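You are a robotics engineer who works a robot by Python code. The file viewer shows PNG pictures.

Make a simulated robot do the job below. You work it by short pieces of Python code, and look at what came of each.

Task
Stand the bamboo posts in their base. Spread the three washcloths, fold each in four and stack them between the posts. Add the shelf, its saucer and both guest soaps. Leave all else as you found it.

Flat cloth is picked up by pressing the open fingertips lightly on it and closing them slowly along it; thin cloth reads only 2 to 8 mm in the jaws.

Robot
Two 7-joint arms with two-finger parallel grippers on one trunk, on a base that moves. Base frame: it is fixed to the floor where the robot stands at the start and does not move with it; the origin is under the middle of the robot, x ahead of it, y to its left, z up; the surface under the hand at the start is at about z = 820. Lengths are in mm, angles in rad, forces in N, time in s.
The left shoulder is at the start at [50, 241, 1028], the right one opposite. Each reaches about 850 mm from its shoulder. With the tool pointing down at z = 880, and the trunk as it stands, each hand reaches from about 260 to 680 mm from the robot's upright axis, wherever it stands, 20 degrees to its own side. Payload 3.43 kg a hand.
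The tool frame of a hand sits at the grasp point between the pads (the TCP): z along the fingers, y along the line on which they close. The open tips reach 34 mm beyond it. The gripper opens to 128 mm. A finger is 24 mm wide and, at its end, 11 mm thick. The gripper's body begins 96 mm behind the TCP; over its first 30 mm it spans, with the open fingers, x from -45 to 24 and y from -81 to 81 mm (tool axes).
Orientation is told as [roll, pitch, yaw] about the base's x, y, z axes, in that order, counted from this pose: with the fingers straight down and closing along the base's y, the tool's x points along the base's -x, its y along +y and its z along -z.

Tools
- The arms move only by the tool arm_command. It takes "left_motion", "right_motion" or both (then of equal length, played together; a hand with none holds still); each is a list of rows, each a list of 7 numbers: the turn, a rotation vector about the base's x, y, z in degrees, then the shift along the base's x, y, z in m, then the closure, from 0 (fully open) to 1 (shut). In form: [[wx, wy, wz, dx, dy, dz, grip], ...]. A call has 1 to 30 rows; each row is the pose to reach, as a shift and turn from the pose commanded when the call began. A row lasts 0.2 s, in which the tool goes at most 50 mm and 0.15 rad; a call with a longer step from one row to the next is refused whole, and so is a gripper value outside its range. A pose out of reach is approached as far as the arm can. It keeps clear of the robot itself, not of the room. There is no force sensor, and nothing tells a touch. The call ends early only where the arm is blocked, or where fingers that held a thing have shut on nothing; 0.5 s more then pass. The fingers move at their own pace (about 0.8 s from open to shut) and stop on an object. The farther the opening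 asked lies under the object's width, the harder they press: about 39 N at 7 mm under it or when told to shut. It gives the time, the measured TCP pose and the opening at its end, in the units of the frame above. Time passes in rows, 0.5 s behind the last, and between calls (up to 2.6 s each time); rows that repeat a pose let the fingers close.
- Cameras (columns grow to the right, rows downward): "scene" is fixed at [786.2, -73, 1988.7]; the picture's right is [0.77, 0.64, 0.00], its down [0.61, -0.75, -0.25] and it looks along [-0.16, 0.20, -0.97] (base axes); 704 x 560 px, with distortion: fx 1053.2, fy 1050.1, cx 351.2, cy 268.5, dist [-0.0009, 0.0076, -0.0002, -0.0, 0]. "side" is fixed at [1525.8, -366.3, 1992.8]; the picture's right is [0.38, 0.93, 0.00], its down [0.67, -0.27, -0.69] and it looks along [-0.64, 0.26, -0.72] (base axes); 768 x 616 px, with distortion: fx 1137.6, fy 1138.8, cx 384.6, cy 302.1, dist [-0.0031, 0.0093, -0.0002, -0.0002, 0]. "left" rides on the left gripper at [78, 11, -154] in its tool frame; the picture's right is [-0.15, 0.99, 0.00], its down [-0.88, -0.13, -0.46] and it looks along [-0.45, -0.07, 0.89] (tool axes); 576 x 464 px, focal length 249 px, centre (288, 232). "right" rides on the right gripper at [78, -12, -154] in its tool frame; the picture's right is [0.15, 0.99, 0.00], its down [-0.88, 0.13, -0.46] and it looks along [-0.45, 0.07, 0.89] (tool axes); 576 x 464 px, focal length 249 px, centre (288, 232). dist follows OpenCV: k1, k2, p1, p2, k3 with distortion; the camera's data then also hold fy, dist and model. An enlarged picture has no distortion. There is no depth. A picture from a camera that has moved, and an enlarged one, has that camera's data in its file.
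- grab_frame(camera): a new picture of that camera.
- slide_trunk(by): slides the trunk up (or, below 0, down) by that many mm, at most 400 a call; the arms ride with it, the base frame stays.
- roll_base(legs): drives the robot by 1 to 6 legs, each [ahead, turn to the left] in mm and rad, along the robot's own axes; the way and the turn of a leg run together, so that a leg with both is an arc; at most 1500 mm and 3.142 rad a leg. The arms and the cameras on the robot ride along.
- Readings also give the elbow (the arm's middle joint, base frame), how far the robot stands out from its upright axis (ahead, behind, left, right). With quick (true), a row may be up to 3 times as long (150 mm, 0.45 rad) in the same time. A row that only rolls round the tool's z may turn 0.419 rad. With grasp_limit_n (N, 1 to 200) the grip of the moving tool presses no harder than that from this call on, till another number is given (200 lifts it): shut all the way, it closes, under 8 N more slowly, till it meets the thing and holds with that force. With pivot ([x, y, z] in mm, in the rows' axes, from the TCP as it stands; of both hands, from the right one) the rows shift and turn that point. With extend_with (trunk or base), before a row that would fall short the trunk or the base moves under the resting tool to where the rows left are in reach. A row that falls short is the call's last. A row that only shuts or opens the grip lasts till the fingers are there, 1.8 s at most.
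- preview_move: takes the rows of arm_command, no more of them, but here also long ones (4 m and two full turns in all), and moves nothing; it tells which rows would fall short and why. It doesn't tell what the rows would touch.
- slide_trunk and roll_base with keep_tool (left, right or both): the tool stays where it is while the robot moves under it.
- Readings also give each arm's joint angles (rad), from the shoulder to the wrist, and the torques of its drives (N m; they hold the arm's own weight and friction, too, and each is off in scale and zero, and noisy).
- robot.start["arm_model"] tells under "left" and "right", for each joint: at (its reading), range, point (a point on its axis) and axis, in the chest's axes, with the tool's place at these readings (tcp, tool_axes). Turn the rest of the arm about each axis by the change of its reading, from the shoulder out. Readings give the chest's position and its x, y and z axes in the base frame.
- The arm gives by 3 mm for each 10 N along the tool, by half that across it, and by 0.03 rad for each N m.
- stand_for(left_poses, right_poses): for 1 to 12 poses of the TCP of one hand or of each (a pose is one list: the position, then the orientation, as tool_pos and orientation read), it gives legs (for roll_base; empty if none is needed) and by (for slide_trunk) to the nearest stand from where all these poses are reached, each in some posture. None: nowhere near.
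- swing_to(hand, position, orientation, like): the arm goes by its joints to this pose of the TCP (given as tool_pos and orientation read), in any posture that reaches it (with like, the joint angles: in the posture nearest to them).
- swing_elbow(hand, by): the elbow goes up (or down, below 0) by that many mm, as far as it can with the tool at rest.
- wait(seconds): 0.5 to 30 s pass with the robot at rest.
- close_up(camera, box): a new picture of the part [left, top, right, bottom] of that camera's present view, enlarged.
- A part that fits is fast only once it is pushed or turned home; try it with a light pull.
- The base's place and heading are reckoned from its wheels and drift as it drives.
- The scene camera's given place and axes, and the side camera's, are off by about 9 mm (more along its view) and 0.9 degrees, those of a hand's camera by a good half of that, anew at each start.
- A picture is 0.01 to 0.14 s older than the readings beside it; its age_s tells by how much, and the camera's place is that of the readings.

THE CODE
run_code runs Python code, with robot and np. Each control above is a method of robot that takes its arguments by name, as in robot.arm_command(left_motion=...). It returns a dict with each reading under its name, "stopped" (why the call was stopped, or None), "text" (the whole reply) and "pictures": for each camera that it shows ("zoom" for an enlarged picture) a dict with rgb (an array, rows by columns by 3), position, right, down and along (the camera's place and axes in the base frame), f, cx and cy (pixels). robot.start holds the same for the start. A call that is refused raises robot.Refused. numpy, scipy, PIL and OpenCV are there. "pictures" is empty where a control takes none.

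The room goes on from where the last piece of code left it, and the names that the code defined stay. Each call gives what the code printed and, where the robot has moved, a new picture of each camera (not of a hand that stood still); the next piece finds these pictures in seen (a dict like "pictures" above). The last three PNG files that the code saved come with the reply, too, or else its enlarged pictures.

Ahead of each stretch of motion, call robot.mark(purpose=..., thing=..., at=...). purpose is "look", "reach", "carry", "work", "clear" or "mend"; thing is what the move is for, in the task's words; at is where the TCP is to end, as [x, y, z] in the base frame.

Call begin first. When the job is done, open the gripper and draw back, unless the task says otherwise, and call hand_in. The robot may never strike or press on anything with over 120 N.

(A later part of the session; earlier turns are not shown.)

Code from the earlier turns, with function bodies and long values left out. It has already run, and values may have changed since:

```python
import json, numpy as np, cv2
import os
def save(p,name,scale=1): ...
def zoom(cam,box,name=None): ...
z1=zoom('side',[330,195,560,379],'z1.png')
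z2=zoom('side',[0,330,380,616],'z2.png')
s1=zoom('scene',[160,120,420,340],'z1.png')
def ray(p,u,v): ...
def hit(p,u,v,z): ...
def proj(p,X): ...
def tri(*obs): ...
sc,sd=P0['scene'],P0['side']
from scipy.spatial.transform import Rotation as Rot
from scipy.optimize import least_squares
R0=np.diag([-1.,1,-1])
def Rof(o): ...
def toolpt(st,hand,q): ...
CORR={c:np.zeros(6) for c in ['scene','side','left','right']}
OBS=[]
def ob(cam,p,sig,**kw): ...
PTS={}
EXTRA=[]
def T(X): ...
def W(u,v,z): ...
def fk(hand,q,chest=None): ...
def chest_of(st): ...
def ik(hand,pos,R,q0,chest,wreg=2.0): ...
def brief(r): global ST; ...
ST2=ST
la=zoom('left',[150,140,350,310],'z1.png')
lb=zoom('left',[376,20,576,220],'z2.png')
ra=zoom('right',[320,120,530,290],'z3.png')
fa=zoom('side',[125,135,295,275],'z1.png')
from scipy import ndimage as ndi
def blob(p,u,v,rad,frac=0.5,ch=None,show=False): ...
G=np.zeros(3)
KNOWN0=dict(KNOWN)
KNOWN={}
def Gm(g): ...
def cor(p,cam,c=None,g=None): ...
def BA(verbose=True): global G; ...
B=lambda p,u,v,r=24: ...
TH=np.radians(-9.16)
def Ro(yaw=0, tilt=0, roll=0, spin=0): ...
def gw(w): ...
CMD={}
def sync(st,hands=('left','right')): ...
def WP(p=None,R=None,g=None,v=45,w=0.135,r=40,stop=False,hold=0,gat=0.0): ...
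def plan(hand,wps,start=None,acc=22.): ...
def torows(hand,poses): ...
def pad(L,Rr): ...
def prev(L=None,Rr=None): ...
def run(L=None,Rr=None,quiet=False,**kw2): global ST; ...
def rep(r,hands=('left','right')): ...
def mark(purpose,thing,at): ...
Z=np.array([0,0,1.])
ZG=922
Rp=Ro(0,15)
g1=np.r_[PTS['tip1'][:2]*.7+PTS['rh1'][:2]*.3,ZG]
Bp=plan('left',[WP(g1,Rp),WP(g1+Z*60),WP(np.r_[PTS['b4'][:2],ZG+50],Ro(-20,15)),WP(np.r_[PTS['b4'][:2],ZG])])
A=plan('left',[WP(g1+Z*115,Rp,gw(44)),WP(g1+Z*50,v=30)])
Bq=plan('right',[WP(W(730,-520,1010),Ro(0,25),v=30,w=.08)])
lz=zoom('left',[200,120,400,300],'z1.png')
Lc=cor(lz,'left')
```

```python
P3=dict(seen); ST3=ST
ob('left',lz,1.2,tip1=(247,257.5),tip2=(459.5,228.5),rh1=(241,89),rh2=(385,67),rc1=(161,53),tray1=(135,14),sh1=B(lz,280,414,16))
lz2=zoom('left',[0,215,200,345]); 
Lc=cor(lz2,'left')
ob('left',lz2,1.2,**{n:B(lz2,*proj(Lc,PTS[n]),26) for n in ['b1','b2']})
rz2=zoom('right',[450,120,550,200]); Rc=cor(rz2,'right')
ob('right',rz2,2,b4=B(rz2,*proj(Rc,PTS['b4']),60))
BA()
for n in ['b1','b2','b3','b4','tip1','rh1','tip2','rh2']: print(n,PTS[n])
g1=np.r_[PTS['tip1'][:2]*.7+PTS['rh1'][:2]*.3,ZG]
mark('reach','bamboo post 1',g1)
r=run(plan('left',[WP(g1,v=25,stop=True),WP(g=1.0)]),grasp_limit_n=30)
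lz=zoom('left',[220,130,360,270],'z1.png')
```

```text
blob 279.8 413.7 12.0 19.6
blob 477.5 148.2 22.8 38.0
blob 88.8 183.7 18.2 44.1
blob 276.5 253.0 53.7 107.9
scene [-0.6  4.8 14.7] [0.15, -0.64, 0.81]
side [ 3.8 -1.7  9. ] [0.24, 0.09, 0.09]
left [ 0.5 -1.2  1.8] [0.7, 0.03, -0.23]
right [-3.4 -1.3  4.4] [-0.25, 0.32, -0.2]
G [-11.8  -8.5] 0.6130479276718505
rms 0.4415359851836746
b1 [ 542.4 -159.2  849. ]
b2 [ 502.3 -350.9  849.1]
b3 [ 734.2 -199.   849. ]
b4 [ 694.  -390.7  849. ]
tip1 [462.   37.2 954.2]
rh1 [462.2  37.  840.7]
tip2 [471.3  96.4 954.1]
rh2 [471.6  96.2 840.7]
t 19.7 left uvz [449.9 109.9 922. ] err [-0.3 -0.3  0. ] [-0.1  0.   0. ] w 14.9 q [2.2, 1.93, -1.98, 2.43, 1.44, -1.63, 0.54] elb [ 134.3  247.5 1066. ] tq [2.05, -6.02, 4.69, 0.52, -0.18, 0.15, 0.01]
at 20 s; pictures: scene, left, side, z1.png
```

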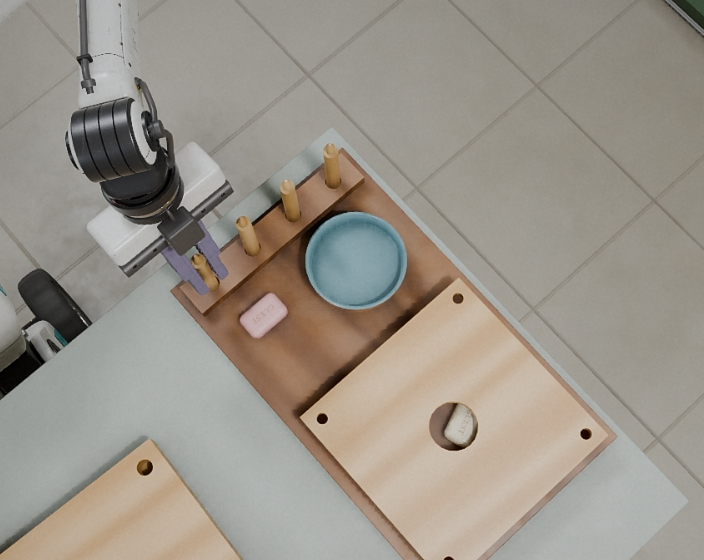

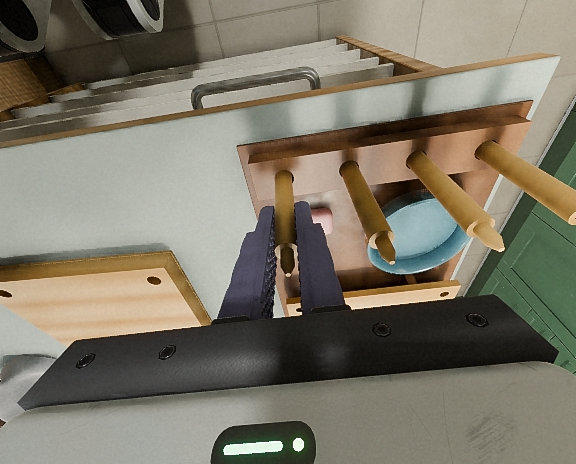

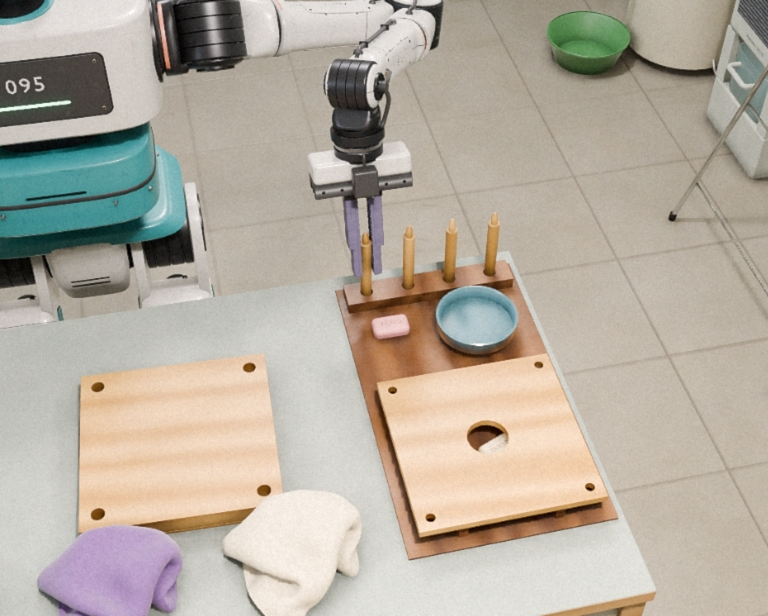

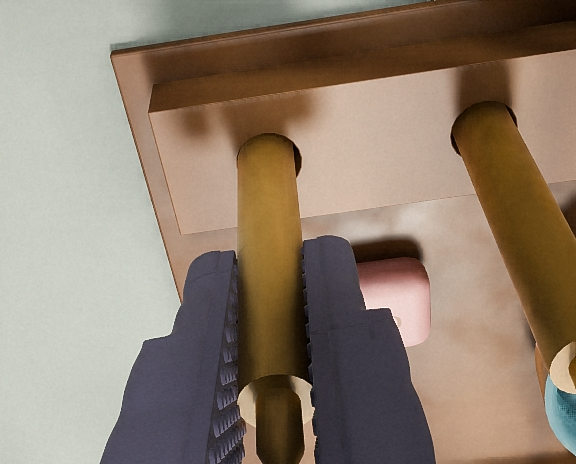

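```python
def over(n,z): return np.r_[PTS[n][:2],z]
mark('carry','bamboo post 1',over('b4',957))
r=run(plan('left',[WP(g1+Z*28,v=20,r=0),WP(g1+Z*66,v=35,r=30),WP(over('b4',985),Ro(-20,15),r=22),WP(over('b4',957),v=15)]))
def lookpost(n):
    global lz,sz
    lz=zoom('left',[245,140,325,220],'z1.png')
    c=proj(cor(sd,'side'),PTS[n]+Z*15); sz=zoom('side',[int(c[0]-64),int(c[1]-60),int(c[0]+64),int(c[1]+43)],'z2.png')
    print('hole pred',proj(cor(lz,'left'),PTS[n]),proj(cor(sz,'side'),PTS[n]))
lookpost('b4')
```

```text
t 23.3 left uvz [ 747.1 -275.5  956.4] err [-0.3 -0.2 -0.6] [-0.1  0.2  0.1] w 14.9 q [1.84, 0.17, -1.84, 1.14, 1.75, -1.27, 0.62] elb [ 499.   -22.9 1204. ] tq [14.98, 0.91, 5.28, -1.33, -0.25, 0.15, 0.04]
hole pred [284.6 151.5] [400.5 404.9]
at 23 s; pictures: scene, left, side, z1.png, z2.png
```

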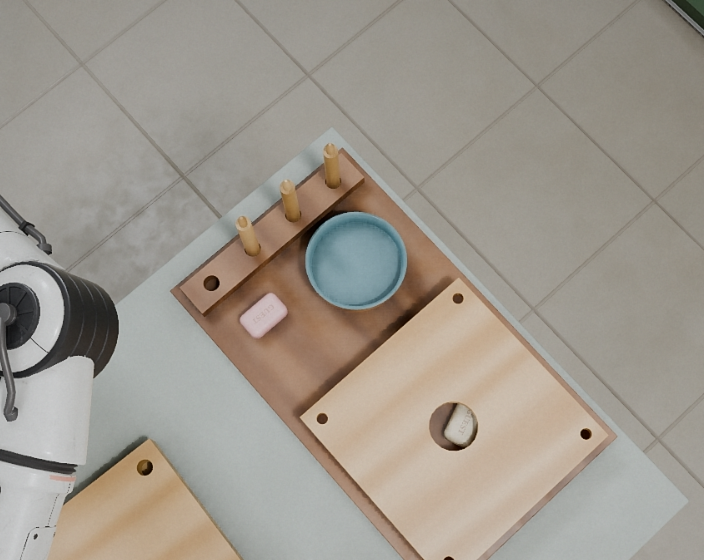

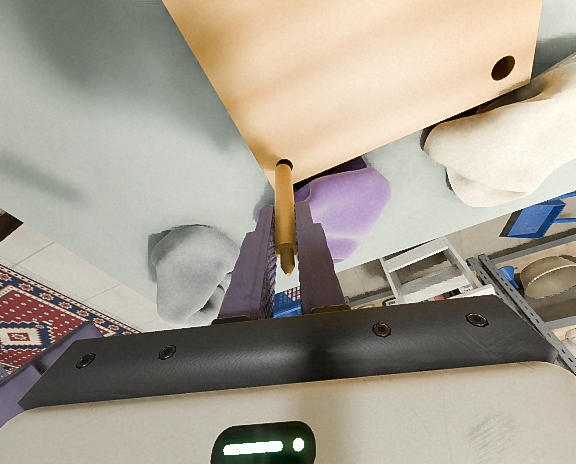

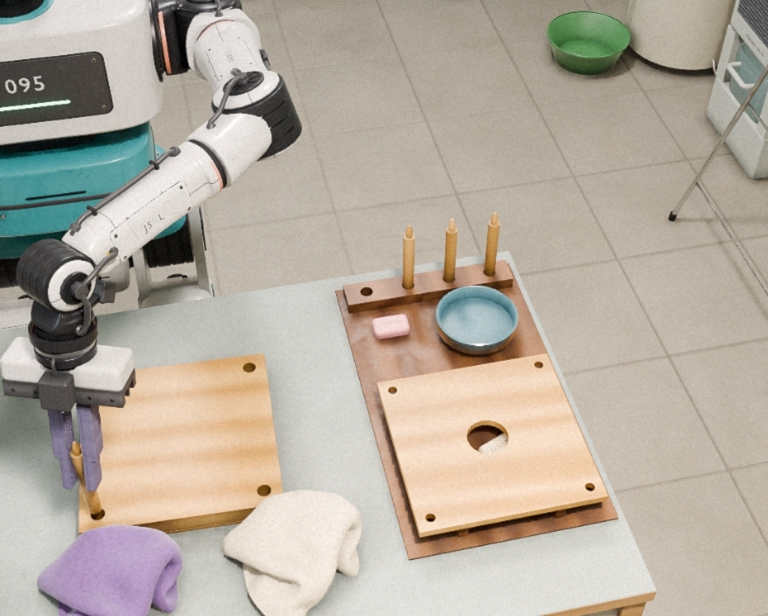

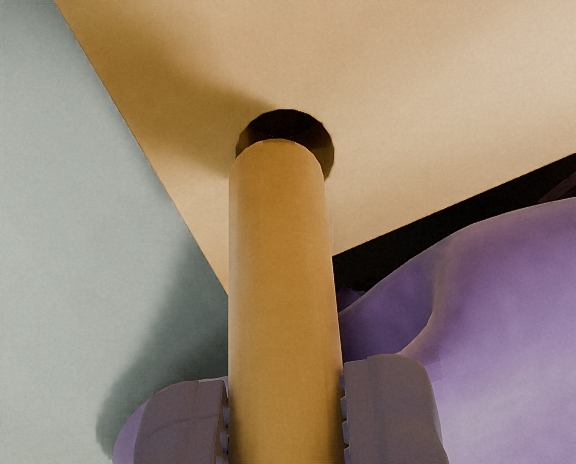

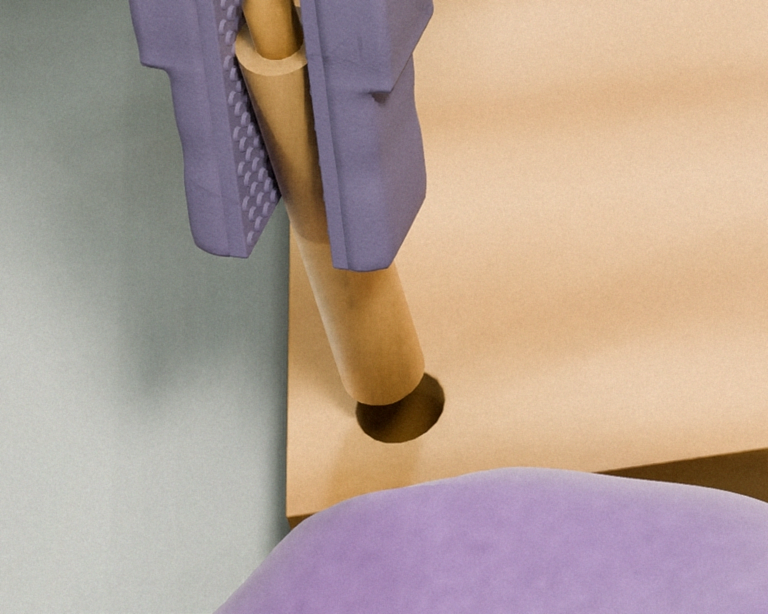

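```python
def circ(views,r,x0,zfix=None):
    def f(x):
        z=x[2] if zfix is None else zfix
        return np.array([np.linalg.norm(hit(p,u,v,z)[:2]-x[:2])-(r if r else x[3]) for p,pts in views for u,v in pts])
    s=least_squares(f,np.r_[x0,8.5]); x=s.x.copy()
    if zfix is not None: x[2]=zfix
    return x[:3],(r or x[3]),np.abs(s.fun).max()
Lc,Dc=cor(lz,'left'),cor(sz,'side')
hl=circ([(Lc,[(286,109),(236,150),(334,152),(250,122),(320,121),(328,177)])],None,PTS['b4'],849)
hs=circ([(Dc,[(356,412),(396,443),(445,400),(368,434),(432,428),(430,376)])],None,PTS['b4'],849)
print(hl,hs,PTS['b4'])
Lc['position']=Lc['position']+(PTS['b4']-hl[0]); Dc['position']=Dc['position']+(PTS['b4']-hs[0])
e=circ([(Lc,[(276,139),(243,151),(232,168),(306,149),(321,168)]),(Dc,[(343,383),(356,400),(378,405),(405,397),(420,382)])],8,PTS['b4']+Z*8)
print(e,'offset',T(e[0]-PTS['b4']),'from tcp',T(e[0]-np.array(ST['left_tool_pos'])))
print(tri((Lc,276.5,180),(Dc,383.5,371.5)))
top=hit(Dc,271,42,e[0][2]+114.5); print('shoulder',T(top-e[0]))
```

```text
(array([ 694.7, -391.1,  849. ]), np.float64(8.622463423528822), np.float64(0.09698187228318211)) (array([ 694.4, -390.7,  849. ]), np.float64(8.512510041233647), np.float64(0.19115706379874275)) [ 694.  -390.7  849. ]
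(array([ 692.6, -391.8,  860.2]), 8, np.float64(0.08506174536041122)) offset [-1.2 -1.3 11.2] from tcp [ -0.9  -1.  -96.2]
(array([ 692.4, -391.7,  859.6]), [0.1, 0.1])
shoulder [  4.9   0.2 114.5]
at 23 s; pictures: none, as the robot has not moved
```

```python
print('shoulder',tri((cor(z1,'side'),119.5,158),(cor(s1,'scene'),118.5,361)),PTS['tip1'])
mark('carry','bamboo post 1',over('b4',922))
tgt=CMD['left'][0]+np.r_[(PTS['b4']-e[0])[:2],-9.2]
r=run(plan('left',[WP(tgt,v=8)]))
lookpost('b4')
```

```text
shoulder (array([462.6,  36.8, 936.5]), [0.1, 0.1]) [462.   37.2 954.2]
t 24.0 left uvz [ 748.2 -274.   947.6] err [-0.5 -0.  -0.2] [-0.1  0.3  0.1] w 14.9 q [1.82, 0.17, -1.84, 1.14, 1.74, -1.25, 0.62] elb [ 500.   -22.7 1200. ] tq [14.99, 0.86, 5.31, -1.2, -0.31, 0.19, 0.06]
hole pred [274.6 174.6] [400.5 404.9]
at 24 s; pictures: scene, left, side, z1.png, z2.png
```

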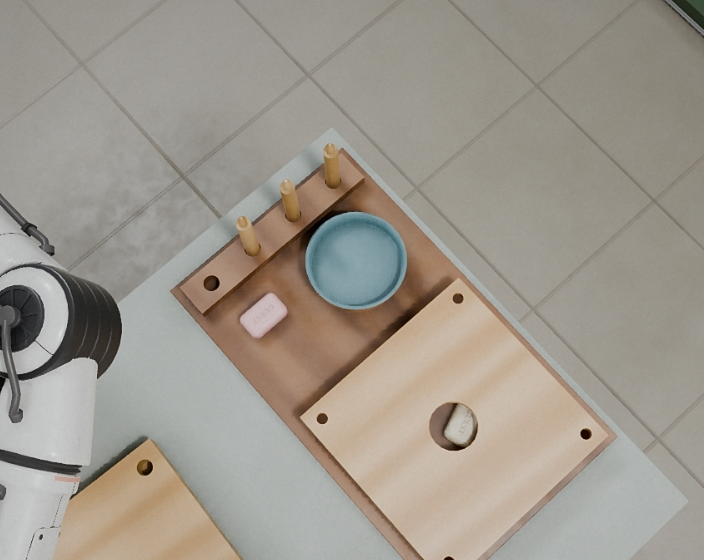

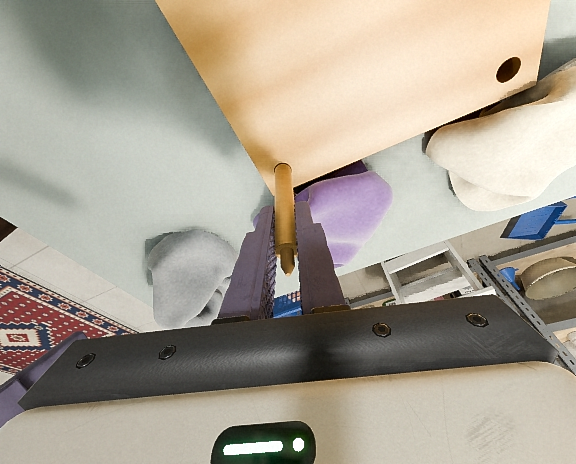

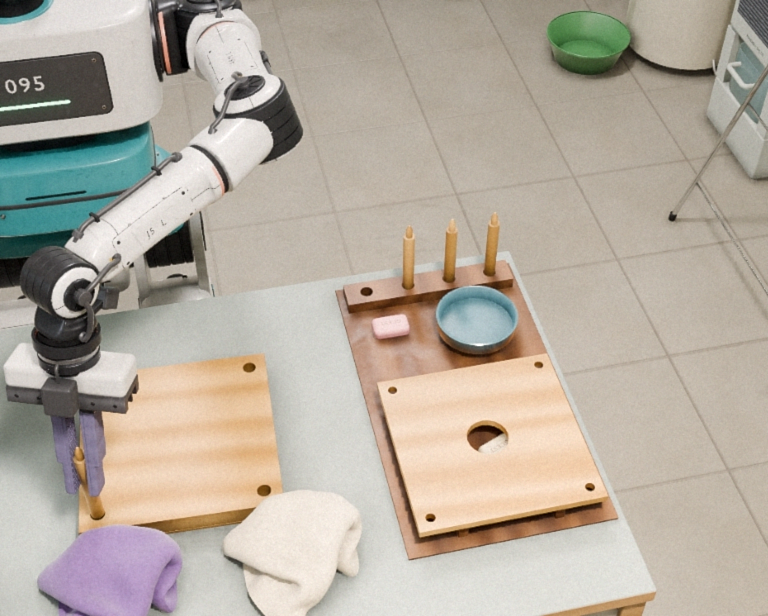

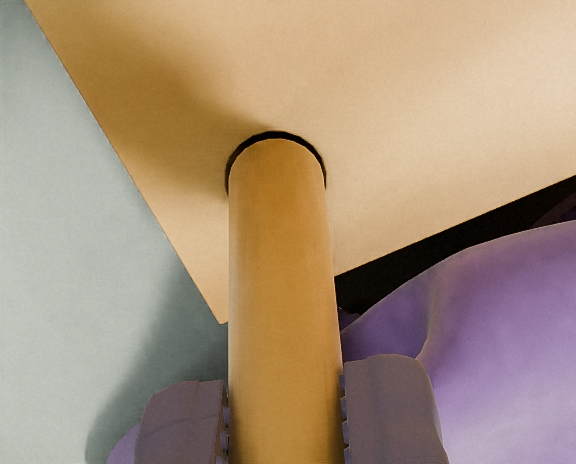

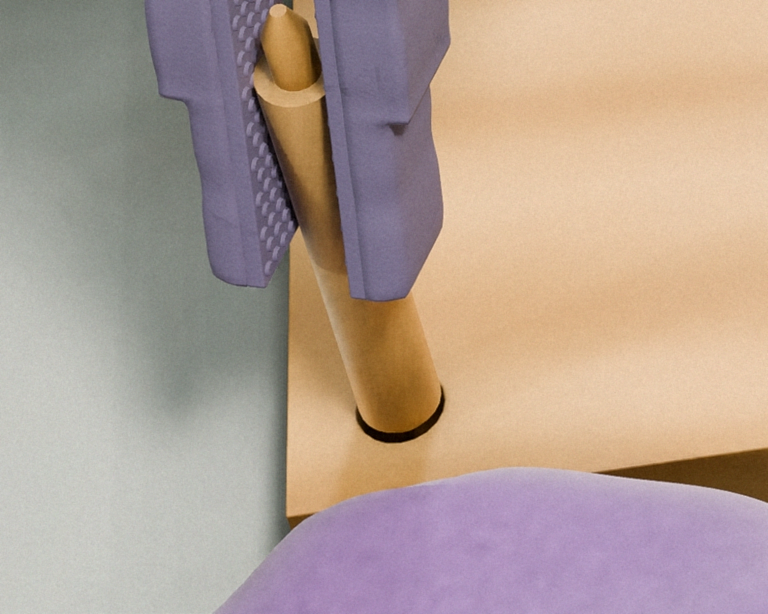

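```python
mark('work','bamboo post 1',over('b4',920))
p0=CMD['left'][0].copy()
r=run(plan('left',[WP(p0+W(0,-0.15,-6),v=4,r=0),WP(p0+W(0,-0.15,-28),v=8)]))
lookpost('b4')
```

```text
t 25.3 left uvz [ 748.2 -274.4  923.5] err [-0.4 -0.3  3.7] [-0.2  0.1  0.1] w 14.9 q [1.78, 0.17, -1.86, 1.15, 1.71, -1.22, 0.64] elb [ 503.   -22.2 1187. ] tq [11.82, 0.89, 4.02, -1.54, -0.3, 0.1, -0.04]
hole pred [279.2 243.9] [400.5 404.9]
at 25 s; pictures: scene, left, side, z1.png, z2.png
```

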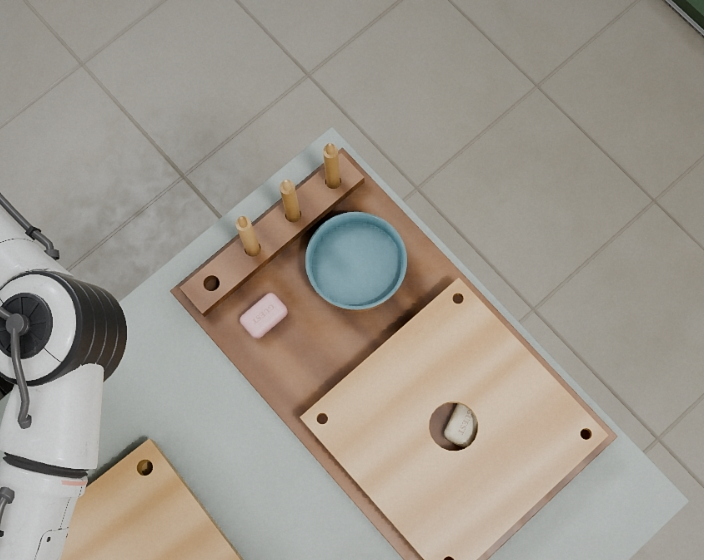

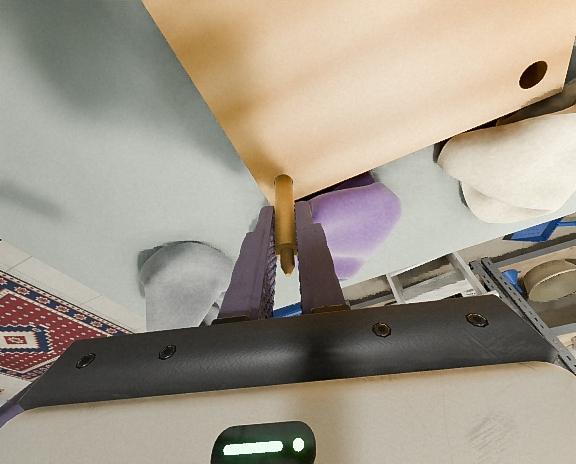

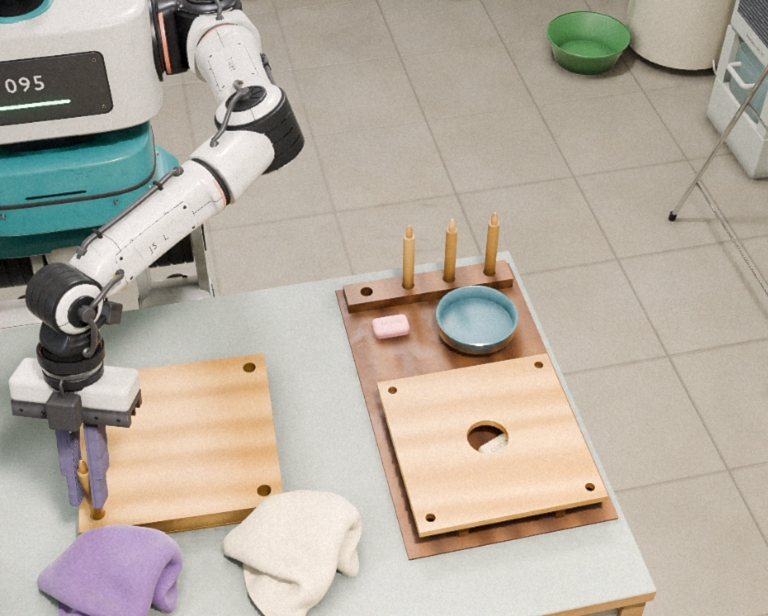

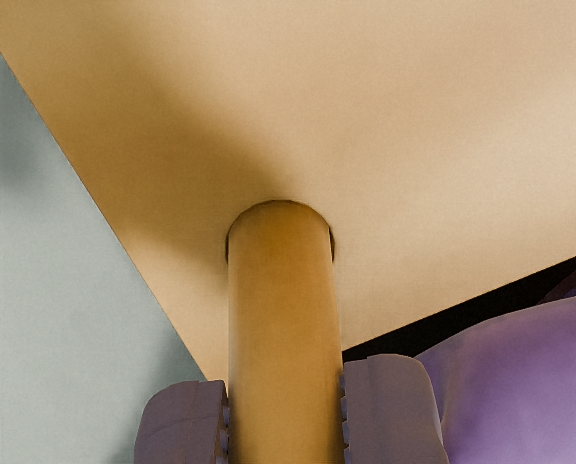

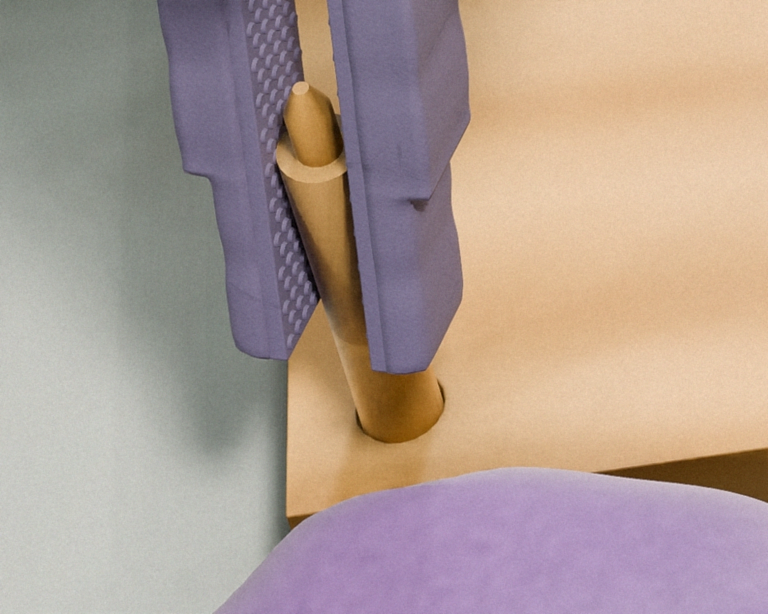

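```python
hz=zoom('scene',[120,445,170,490])
a=hz['rgb'].astype(float); a=np.clip((a/255)**0.5*255,0,255)
Sc=cor(hz,'scene'); im=np.ascontiguousarray(a.astype(np.uint8))
th=np.linspace(0,2*np.pi,40)
for z,c in [(849,(255,0,0)),(827,(0,255,0)),(822,(0,0,255))]:
    for q in proj(Sc,np.stack([PTS['b1'][0]+8.55*np.cos(th),PTS['b1'][1]+8.55*np.sin(th),z+0*th],1)): cv2.circle(im,(int(q[0]),int(q[1])),1,c,-1)
save(im,'z1.png')
a=la['rgb'][85:145,398:458].astype(float); a=np.clip((a/255)**0.45*255,0,255); im=cv2.resize(a.astype(np.uint8),None,fx=10,fy=10,interpolation=cv2.INTER_CUBIC)
Lc=cor(la,'left')
for z,c in [(849,(255,0,0)),(827,(0,255,0)),(822,(0,0,255))]:
    for q in proj(Lc,np.stack([PTS['b1'][0]+8.55*np.cos(th),PTS['b1'][1]+8.55*np.sin(th),z+0*th],1)): cv2.circle(im,(int((q[0]-398)*10),int((q[1]-85)*10)),2,c,-1)
save(im,'z2.png')
```

```text
at 25 s; pictures: z1.png, z2.png
```

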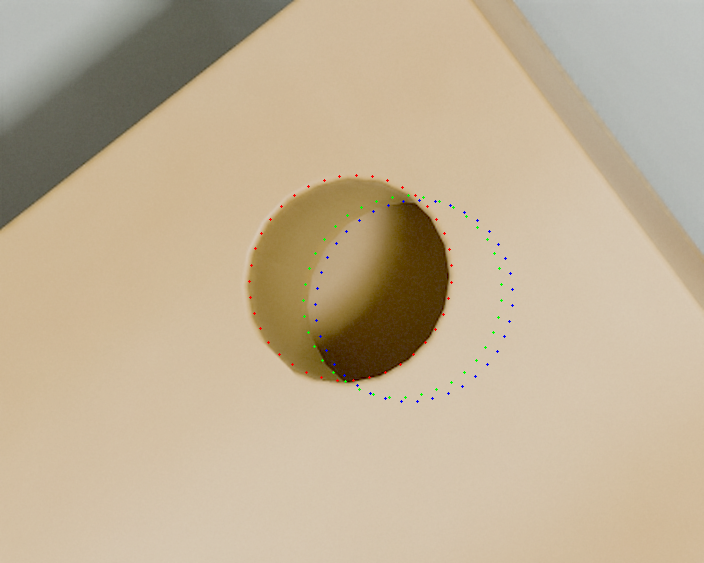

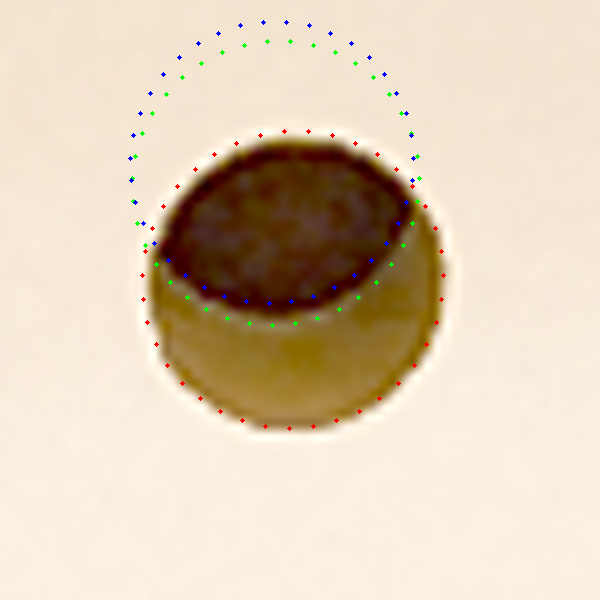

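```python
def release_and_fetch(k,yaw_from):
    p=CMD['left'][0].copy(); back=-Rot.from_euler('z',TH+np.radians(yaw_from)).apply([1,0,0])
    g=np.r_[PTS['tip%d'%k][:2]*.7+PTS['rh%d'%k][:2]*.3,ZG]+W(0.3,0.8,0)
    mark('clear','bamboo post %d'%(k-1),p+Z*80+back*25)
    run(plan('left',[WP(p+Z*3,g=gw(44),hold=2)]),quiet=True)
    mark('reach','bamboo post %d'%k,g)
    run(plan('left',[WP(p+Z*85+back*20,v=35,r=35),WP(g+Z*85,Rp,r=30),WP(g,v=28,stop=True),WP(g=1.0)]))
    return g
def carry_post(k,g,n,yaw,dz=953,off=(0,0)):
    t=over(n,dz)+W(off[0],off[1],0)
    mark('carry','bamboo post %d'%k,t)
    run(plan('left',[WP(g+Z*26,v=20,r=0),WP(g+Z*66,v=35,r=30),WP(np.r_[t[:2],985],Ro(yaw,15),r=20),WP(t,v=14)]))
    lookpost(n)
g2=release_and_fetch(2,-20)
assert 13<ST['left_gripper_width']<17
carry_post(2,g2,'b3',0,951.5,(0.8,0.8))
```

```text
t 31.5 left uvz [450.2 171.1 921.8] err [-0.1  0.1 -0.2] [-0.2  0.   0.2] w 15.1 q [2.17, 2.01, -1.91, 2.27, 1.44, -1.64, 0.3] elb [ 111.2  239.8 1056. ] tq [1.65, -6.21, 5.11, 0.8, -0.15, 0.15, 0.03]
t 34.9 left uvz [757.1 -78.8 951.1] err [-0.2 -0.  -0.4] [-0.2  0.   0.2] w 14.9 q [1.86, 0.6, -1.88, 1.35, 1.66, -1.3, 0.76] elb [ 458.1  105.3 1198. ] tq [13.86, -0.83, 5.84, -0.9, -0.26, 0.13, 0.0]
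hole pred [275.4 160.9] [395.4 401.4]
at 35 s; pictures: scene, left, side, z1.png, z2.png
```

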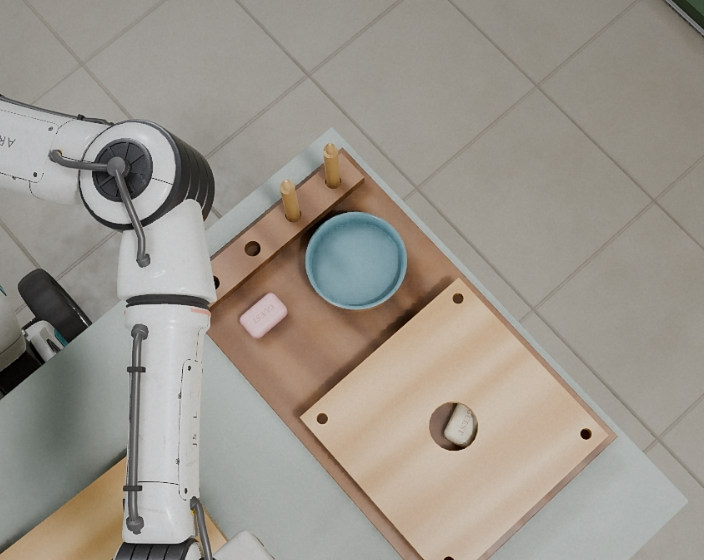

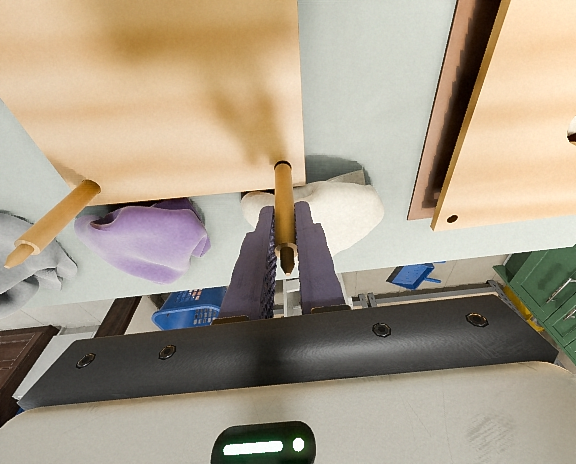

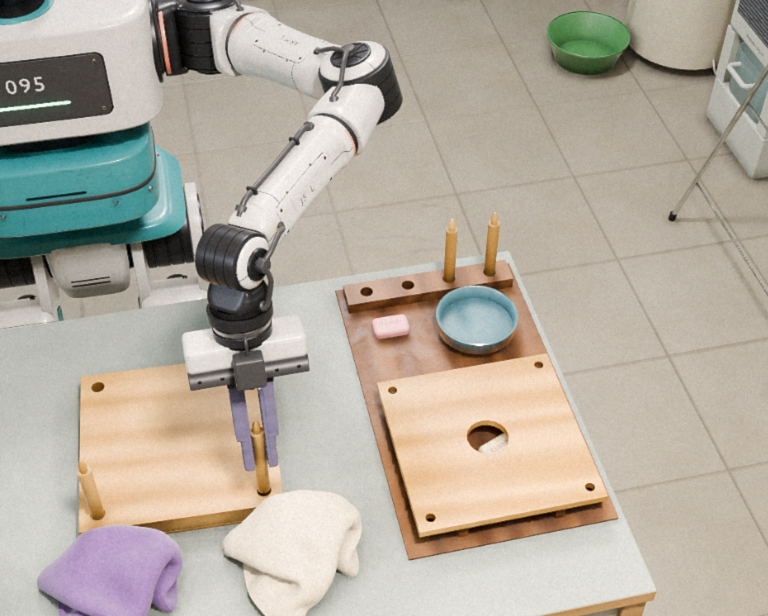

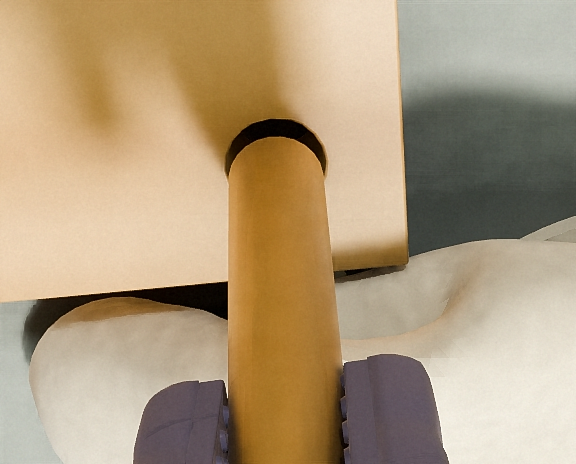

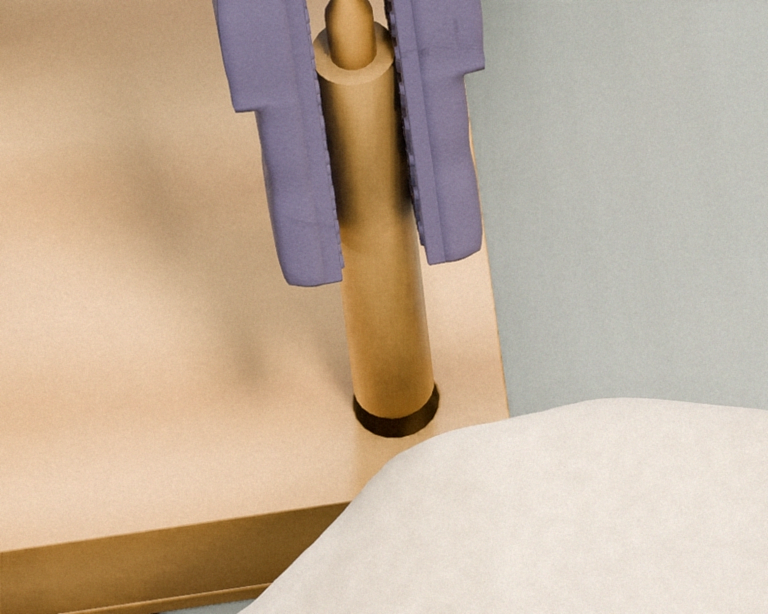

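```python
def offs(n,hl,el,hs,es):
    Lc,Dc=cor(lz,'left'),cor(sz,'side')
    a=circ([(Lc,hl)],8.57,PTS[n],849); b=circ([(Dc,hs)],8.57,PTS[n],849)
    Lc['position']=Lc['position']+(PTS[n]-a[0]); Dc['position']=Dc['position']+(PTS[n]-b[0])
    e=circ([(Lc,el),(Dc,es)],8,PTS[n]+Z*5)
    print('res',a[2],b[2],e[2],'offset',T(e[0]-PTS[n]),'from tcp',T(e[0]-np.array(ST['left_tool_pos'])))
    return e[0]-PTS[n]
d=offs('b3',[(275,119),(225,165),(327,162),(239,133),(312,132)],[(276,137),(243,150),(231,169),(307,148),(322,167)],[(396,437),(353.5,405),(440,400),(366,428),(428,425)],[(395,418),(355,394),(368,411),(421,409),(434,389)])
```

```text
res 0.17610989377551434 0.12930080046112558 0.09998621339014147 offset [-0.  -0.   5.8] from tcp [ -0.6  -0.8 -96.3]
at 35 s; pictures: none, as the robot has not moved
```

```python
def insert(k,d):
    p0=CMD['left'][0]-np.r_[d[:2],0]; zt=p0[2]-d[2]-23.3
    mark('work','bamboo post %d'%k,np.r_[p0[:2],zt])
    r=run(plan('left',[WP(p0-Z*(d[2]-2),v=5,r=0),WP(p0-Z*(d[2]+3),v=4,r=0),WP(np.r_[p0[:2],zt],v=9)]))
    assert r['left_tool_pos'][2]<925, 'not in'
insert(2,d)
g3=release_and_fetch(3,0)
assert 13<ST['left_gripper_width']<17
carry_post(3,g3,'b2',-20,951.5,(0.8,0.8))
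```

```text
t 36.2 left uvz [757.5 -79.  923.4] err [ 0.2 -0.2  1. ] [-0.1  0.   0.2] w 14.9 q [1.83, 0.6, -1.92, 1.36, 1.64, -1.23, 0.77] elb [ 460.4  103.6 1189. ] tq [13.26, -1.28, 5.49, -1.09, -0.19, 0.02, 0.03]
t 42.0 left uvz [449.9 231.2 921.8] err [-0.2  0.1 -0.2] [-0.2  0.   0.1] w 14.9 q [2.06, 2.03, -1.8, 2.09, 1.47, -1.59, 0.09] elb [  99.4  237.9 1068. ] tq [1.4, -5.81, 5.6, 1.02, -0.09, 0.16, 0.01]
t 45.9 left uvz [ 551.5 -266.1  951.5] err [-1.1 -0.4  0. ] [ 0.  -0.2  0.1] w 14.9 q [1.92, 0.41, -1.76, 2.02, 1.59, -1.32, 1.28] elb [ 474.9   51.3 1225. ] tq [11.18, 0.62, 5.71, -1.06, -0.45, -0.02, 0.05]
hole pred [278.1 163.5] [400.4 405.7]
at 46 s; pictures: scene, left, side, z1.png, z2.png
```

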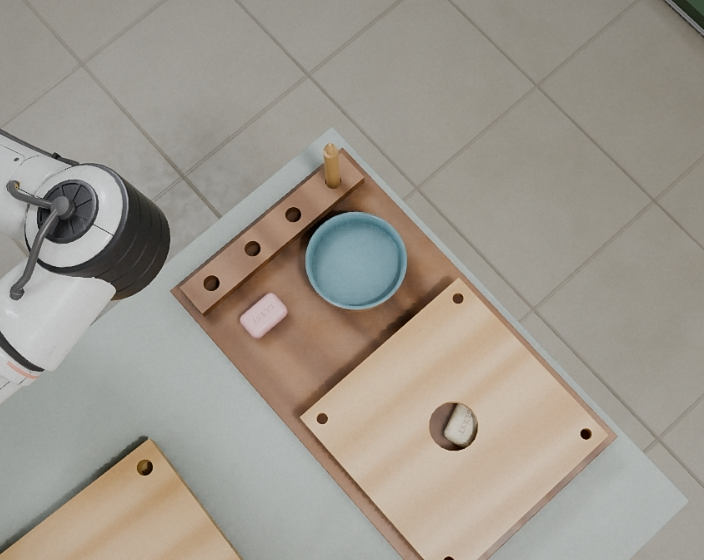

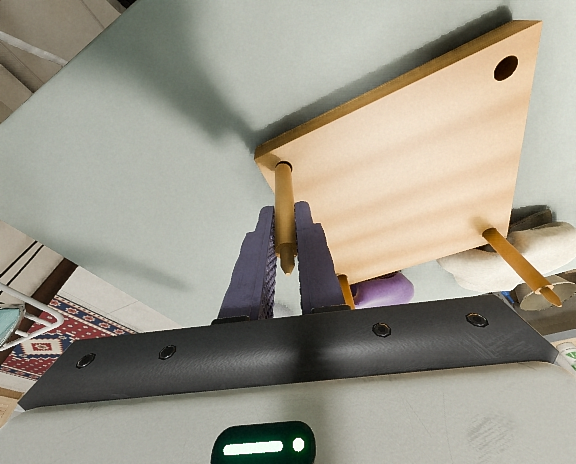

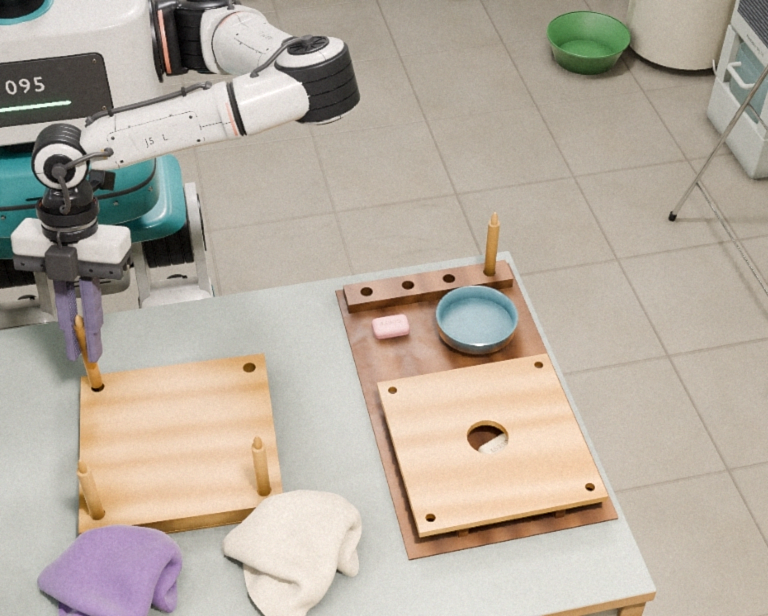

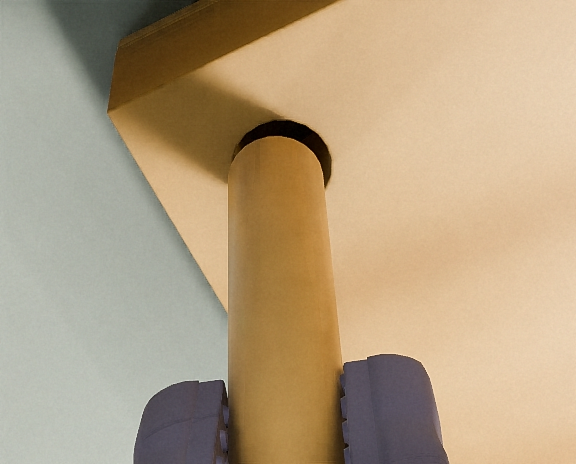

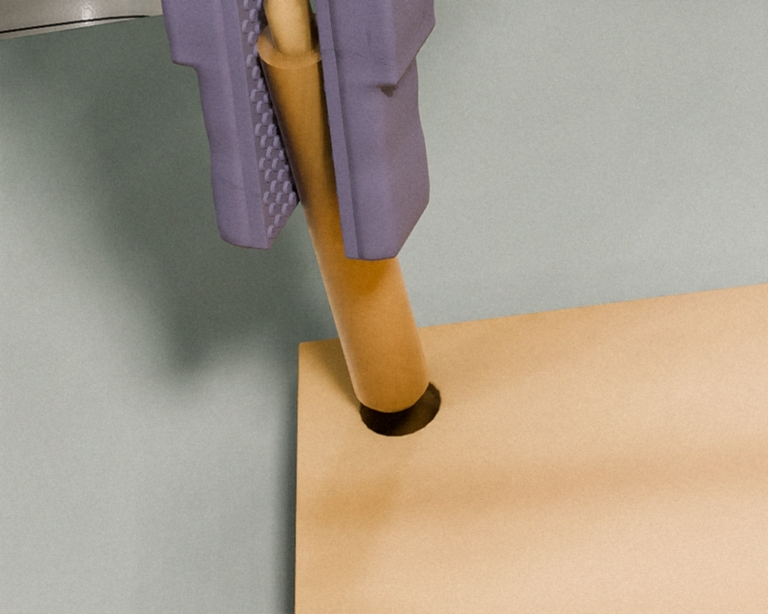

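```python
d=offs('b2',[(282,120),(332,165),(246,134),(318,134),(327,186),(234,153)],[(275,136),(243,149),(231,168),(307,147),(322,166)],[(396,436),(360,412),(441,400),(371,430),(428,424),(432,383)],[(386,412),(354,396),(366,408),(412,405),(427,388)])
assert np.linalg.norm(d[:2])<2.5
insert(3,d)
g4=release_and_fetch(4,-20)
assert 13<ST['left_gripper_width']<17
carry_post(4,g4,'b1',0,951.5,(1.2,1.0))
```

```text
res 0.07554232873697764 0.08389654231501176 0.24348229821955236 offset [-1.1 -0.7  6.2] from tcp [ -0.8  -1.1 -96.2]
t 47.3 left uvz [ 553.5 -265.2  923.1] err [-0.2 -0.2  1.1] [-0.  -0.3 -0. ] w 14.9 q [1.87, 0.41, -1.8, 2.03, 1.51, -1.28, 1.31] elb [ 481.1   50.2 1210. ] tq [10.59, -0.61, 5.01, -0.91, -0.11, -0.08, 0.01]
t 53.6 left uvz [449.4 291.4 922.1] err [-0.   0.4  0.1] [-0.1  0.2  0.1] w 14.9 q [2.02, 2.01, -1.77, 1.88, 1.48, -1.58, -0.1] elb [ 103.   240.5 1075. ] tq [1.47, -5.76, 6.11, 1.03, -0.07, 0.17, -0.01]
t 56.9 left uvz [561.6 -69.7 951.7] err [-0.5  0.1  0.2] [0.1 0.1 0.2] w 14.9 q [1.91, 1.03, -1.76, 2.22, 1.53, -1.46, 1.21] elb [ 371.6  201.7 1183. ] tq [9.31, -1.98, 5.27, -1.01, -0.25, -0.06, -0.04]
hole pred [271.5 160.6] [390.1 408. ]
at 57 s; pictures: scene, left, side, z1.png, z2.png
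```

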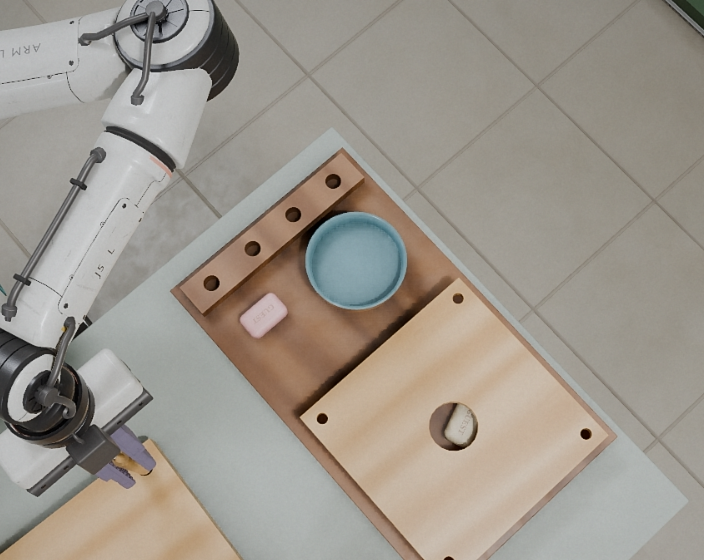

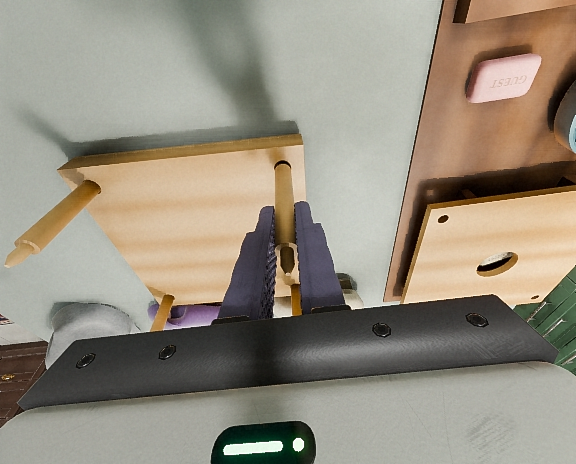

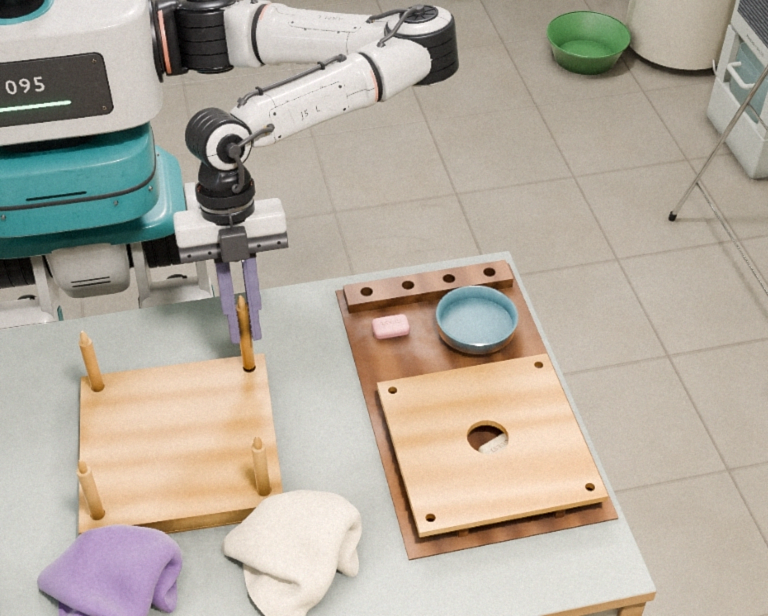

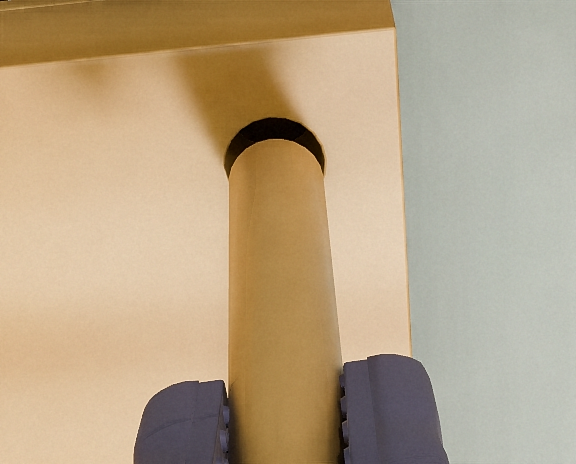

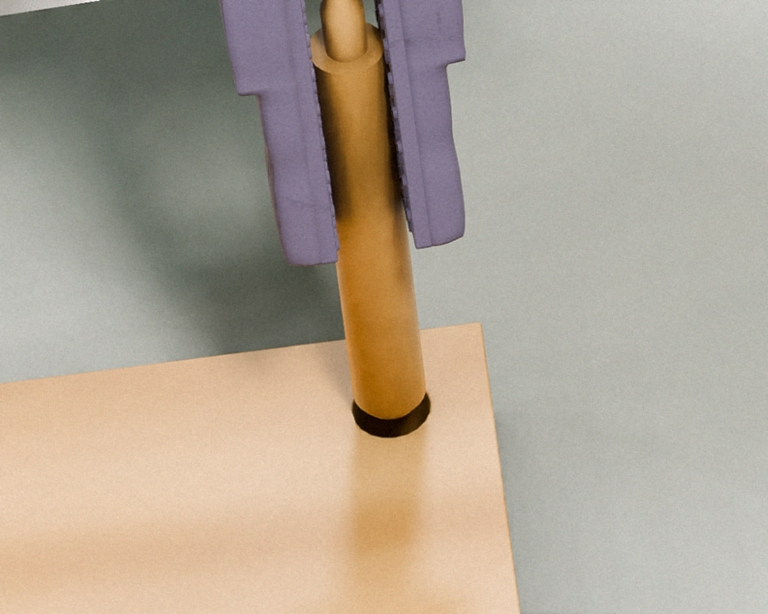

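```python
d=offs('b1',[(274,117),(223,163),(325,160),(238,131),(311,131)],[(276,139),(243,152),(231,171),(307,150),(322,169)],[(391,437),(352,410),(431,404),(363,429),(421,426)],[(389,419),(354,397),(365,412),(413,411),(427,393)])
assert np.linalg.norm(d[:2])<2
insert(4,d)
ga=zoom('right',[245,125,390,250],'z1.png')
pa=zoom('right',[390,150,540,270],'z2.png')
print(os.listdir('pics')[-5:],len(os.listdir('pics')))
```

```text
res 0.21012953838395987 0.16054079086006823 0.09940378158194285 offset [0.6 0.2 6.2] from tcp [ -0.1  -0.9 -96.6]
t 58.2 left uvz [562.  -69.8 923.4] err [0.5 0.2 1.4] [0.1 0.1 0.2] w 14.9 q [1.85, 1.03, -1.79, 2.23, 1.44, -1.41, 1.24] elb [ 374.7  201.2 1171. ] tq [8.03, -1.4, 4.82, 0.02, -0.33, 0.09, 0.06]
['000_right.json', '043_scene.png', '000_side.png', '019_scene.png', '031_zoom.png'] 212
at 58 s; pictures: scene, left, side, z1.png, z2.png
```

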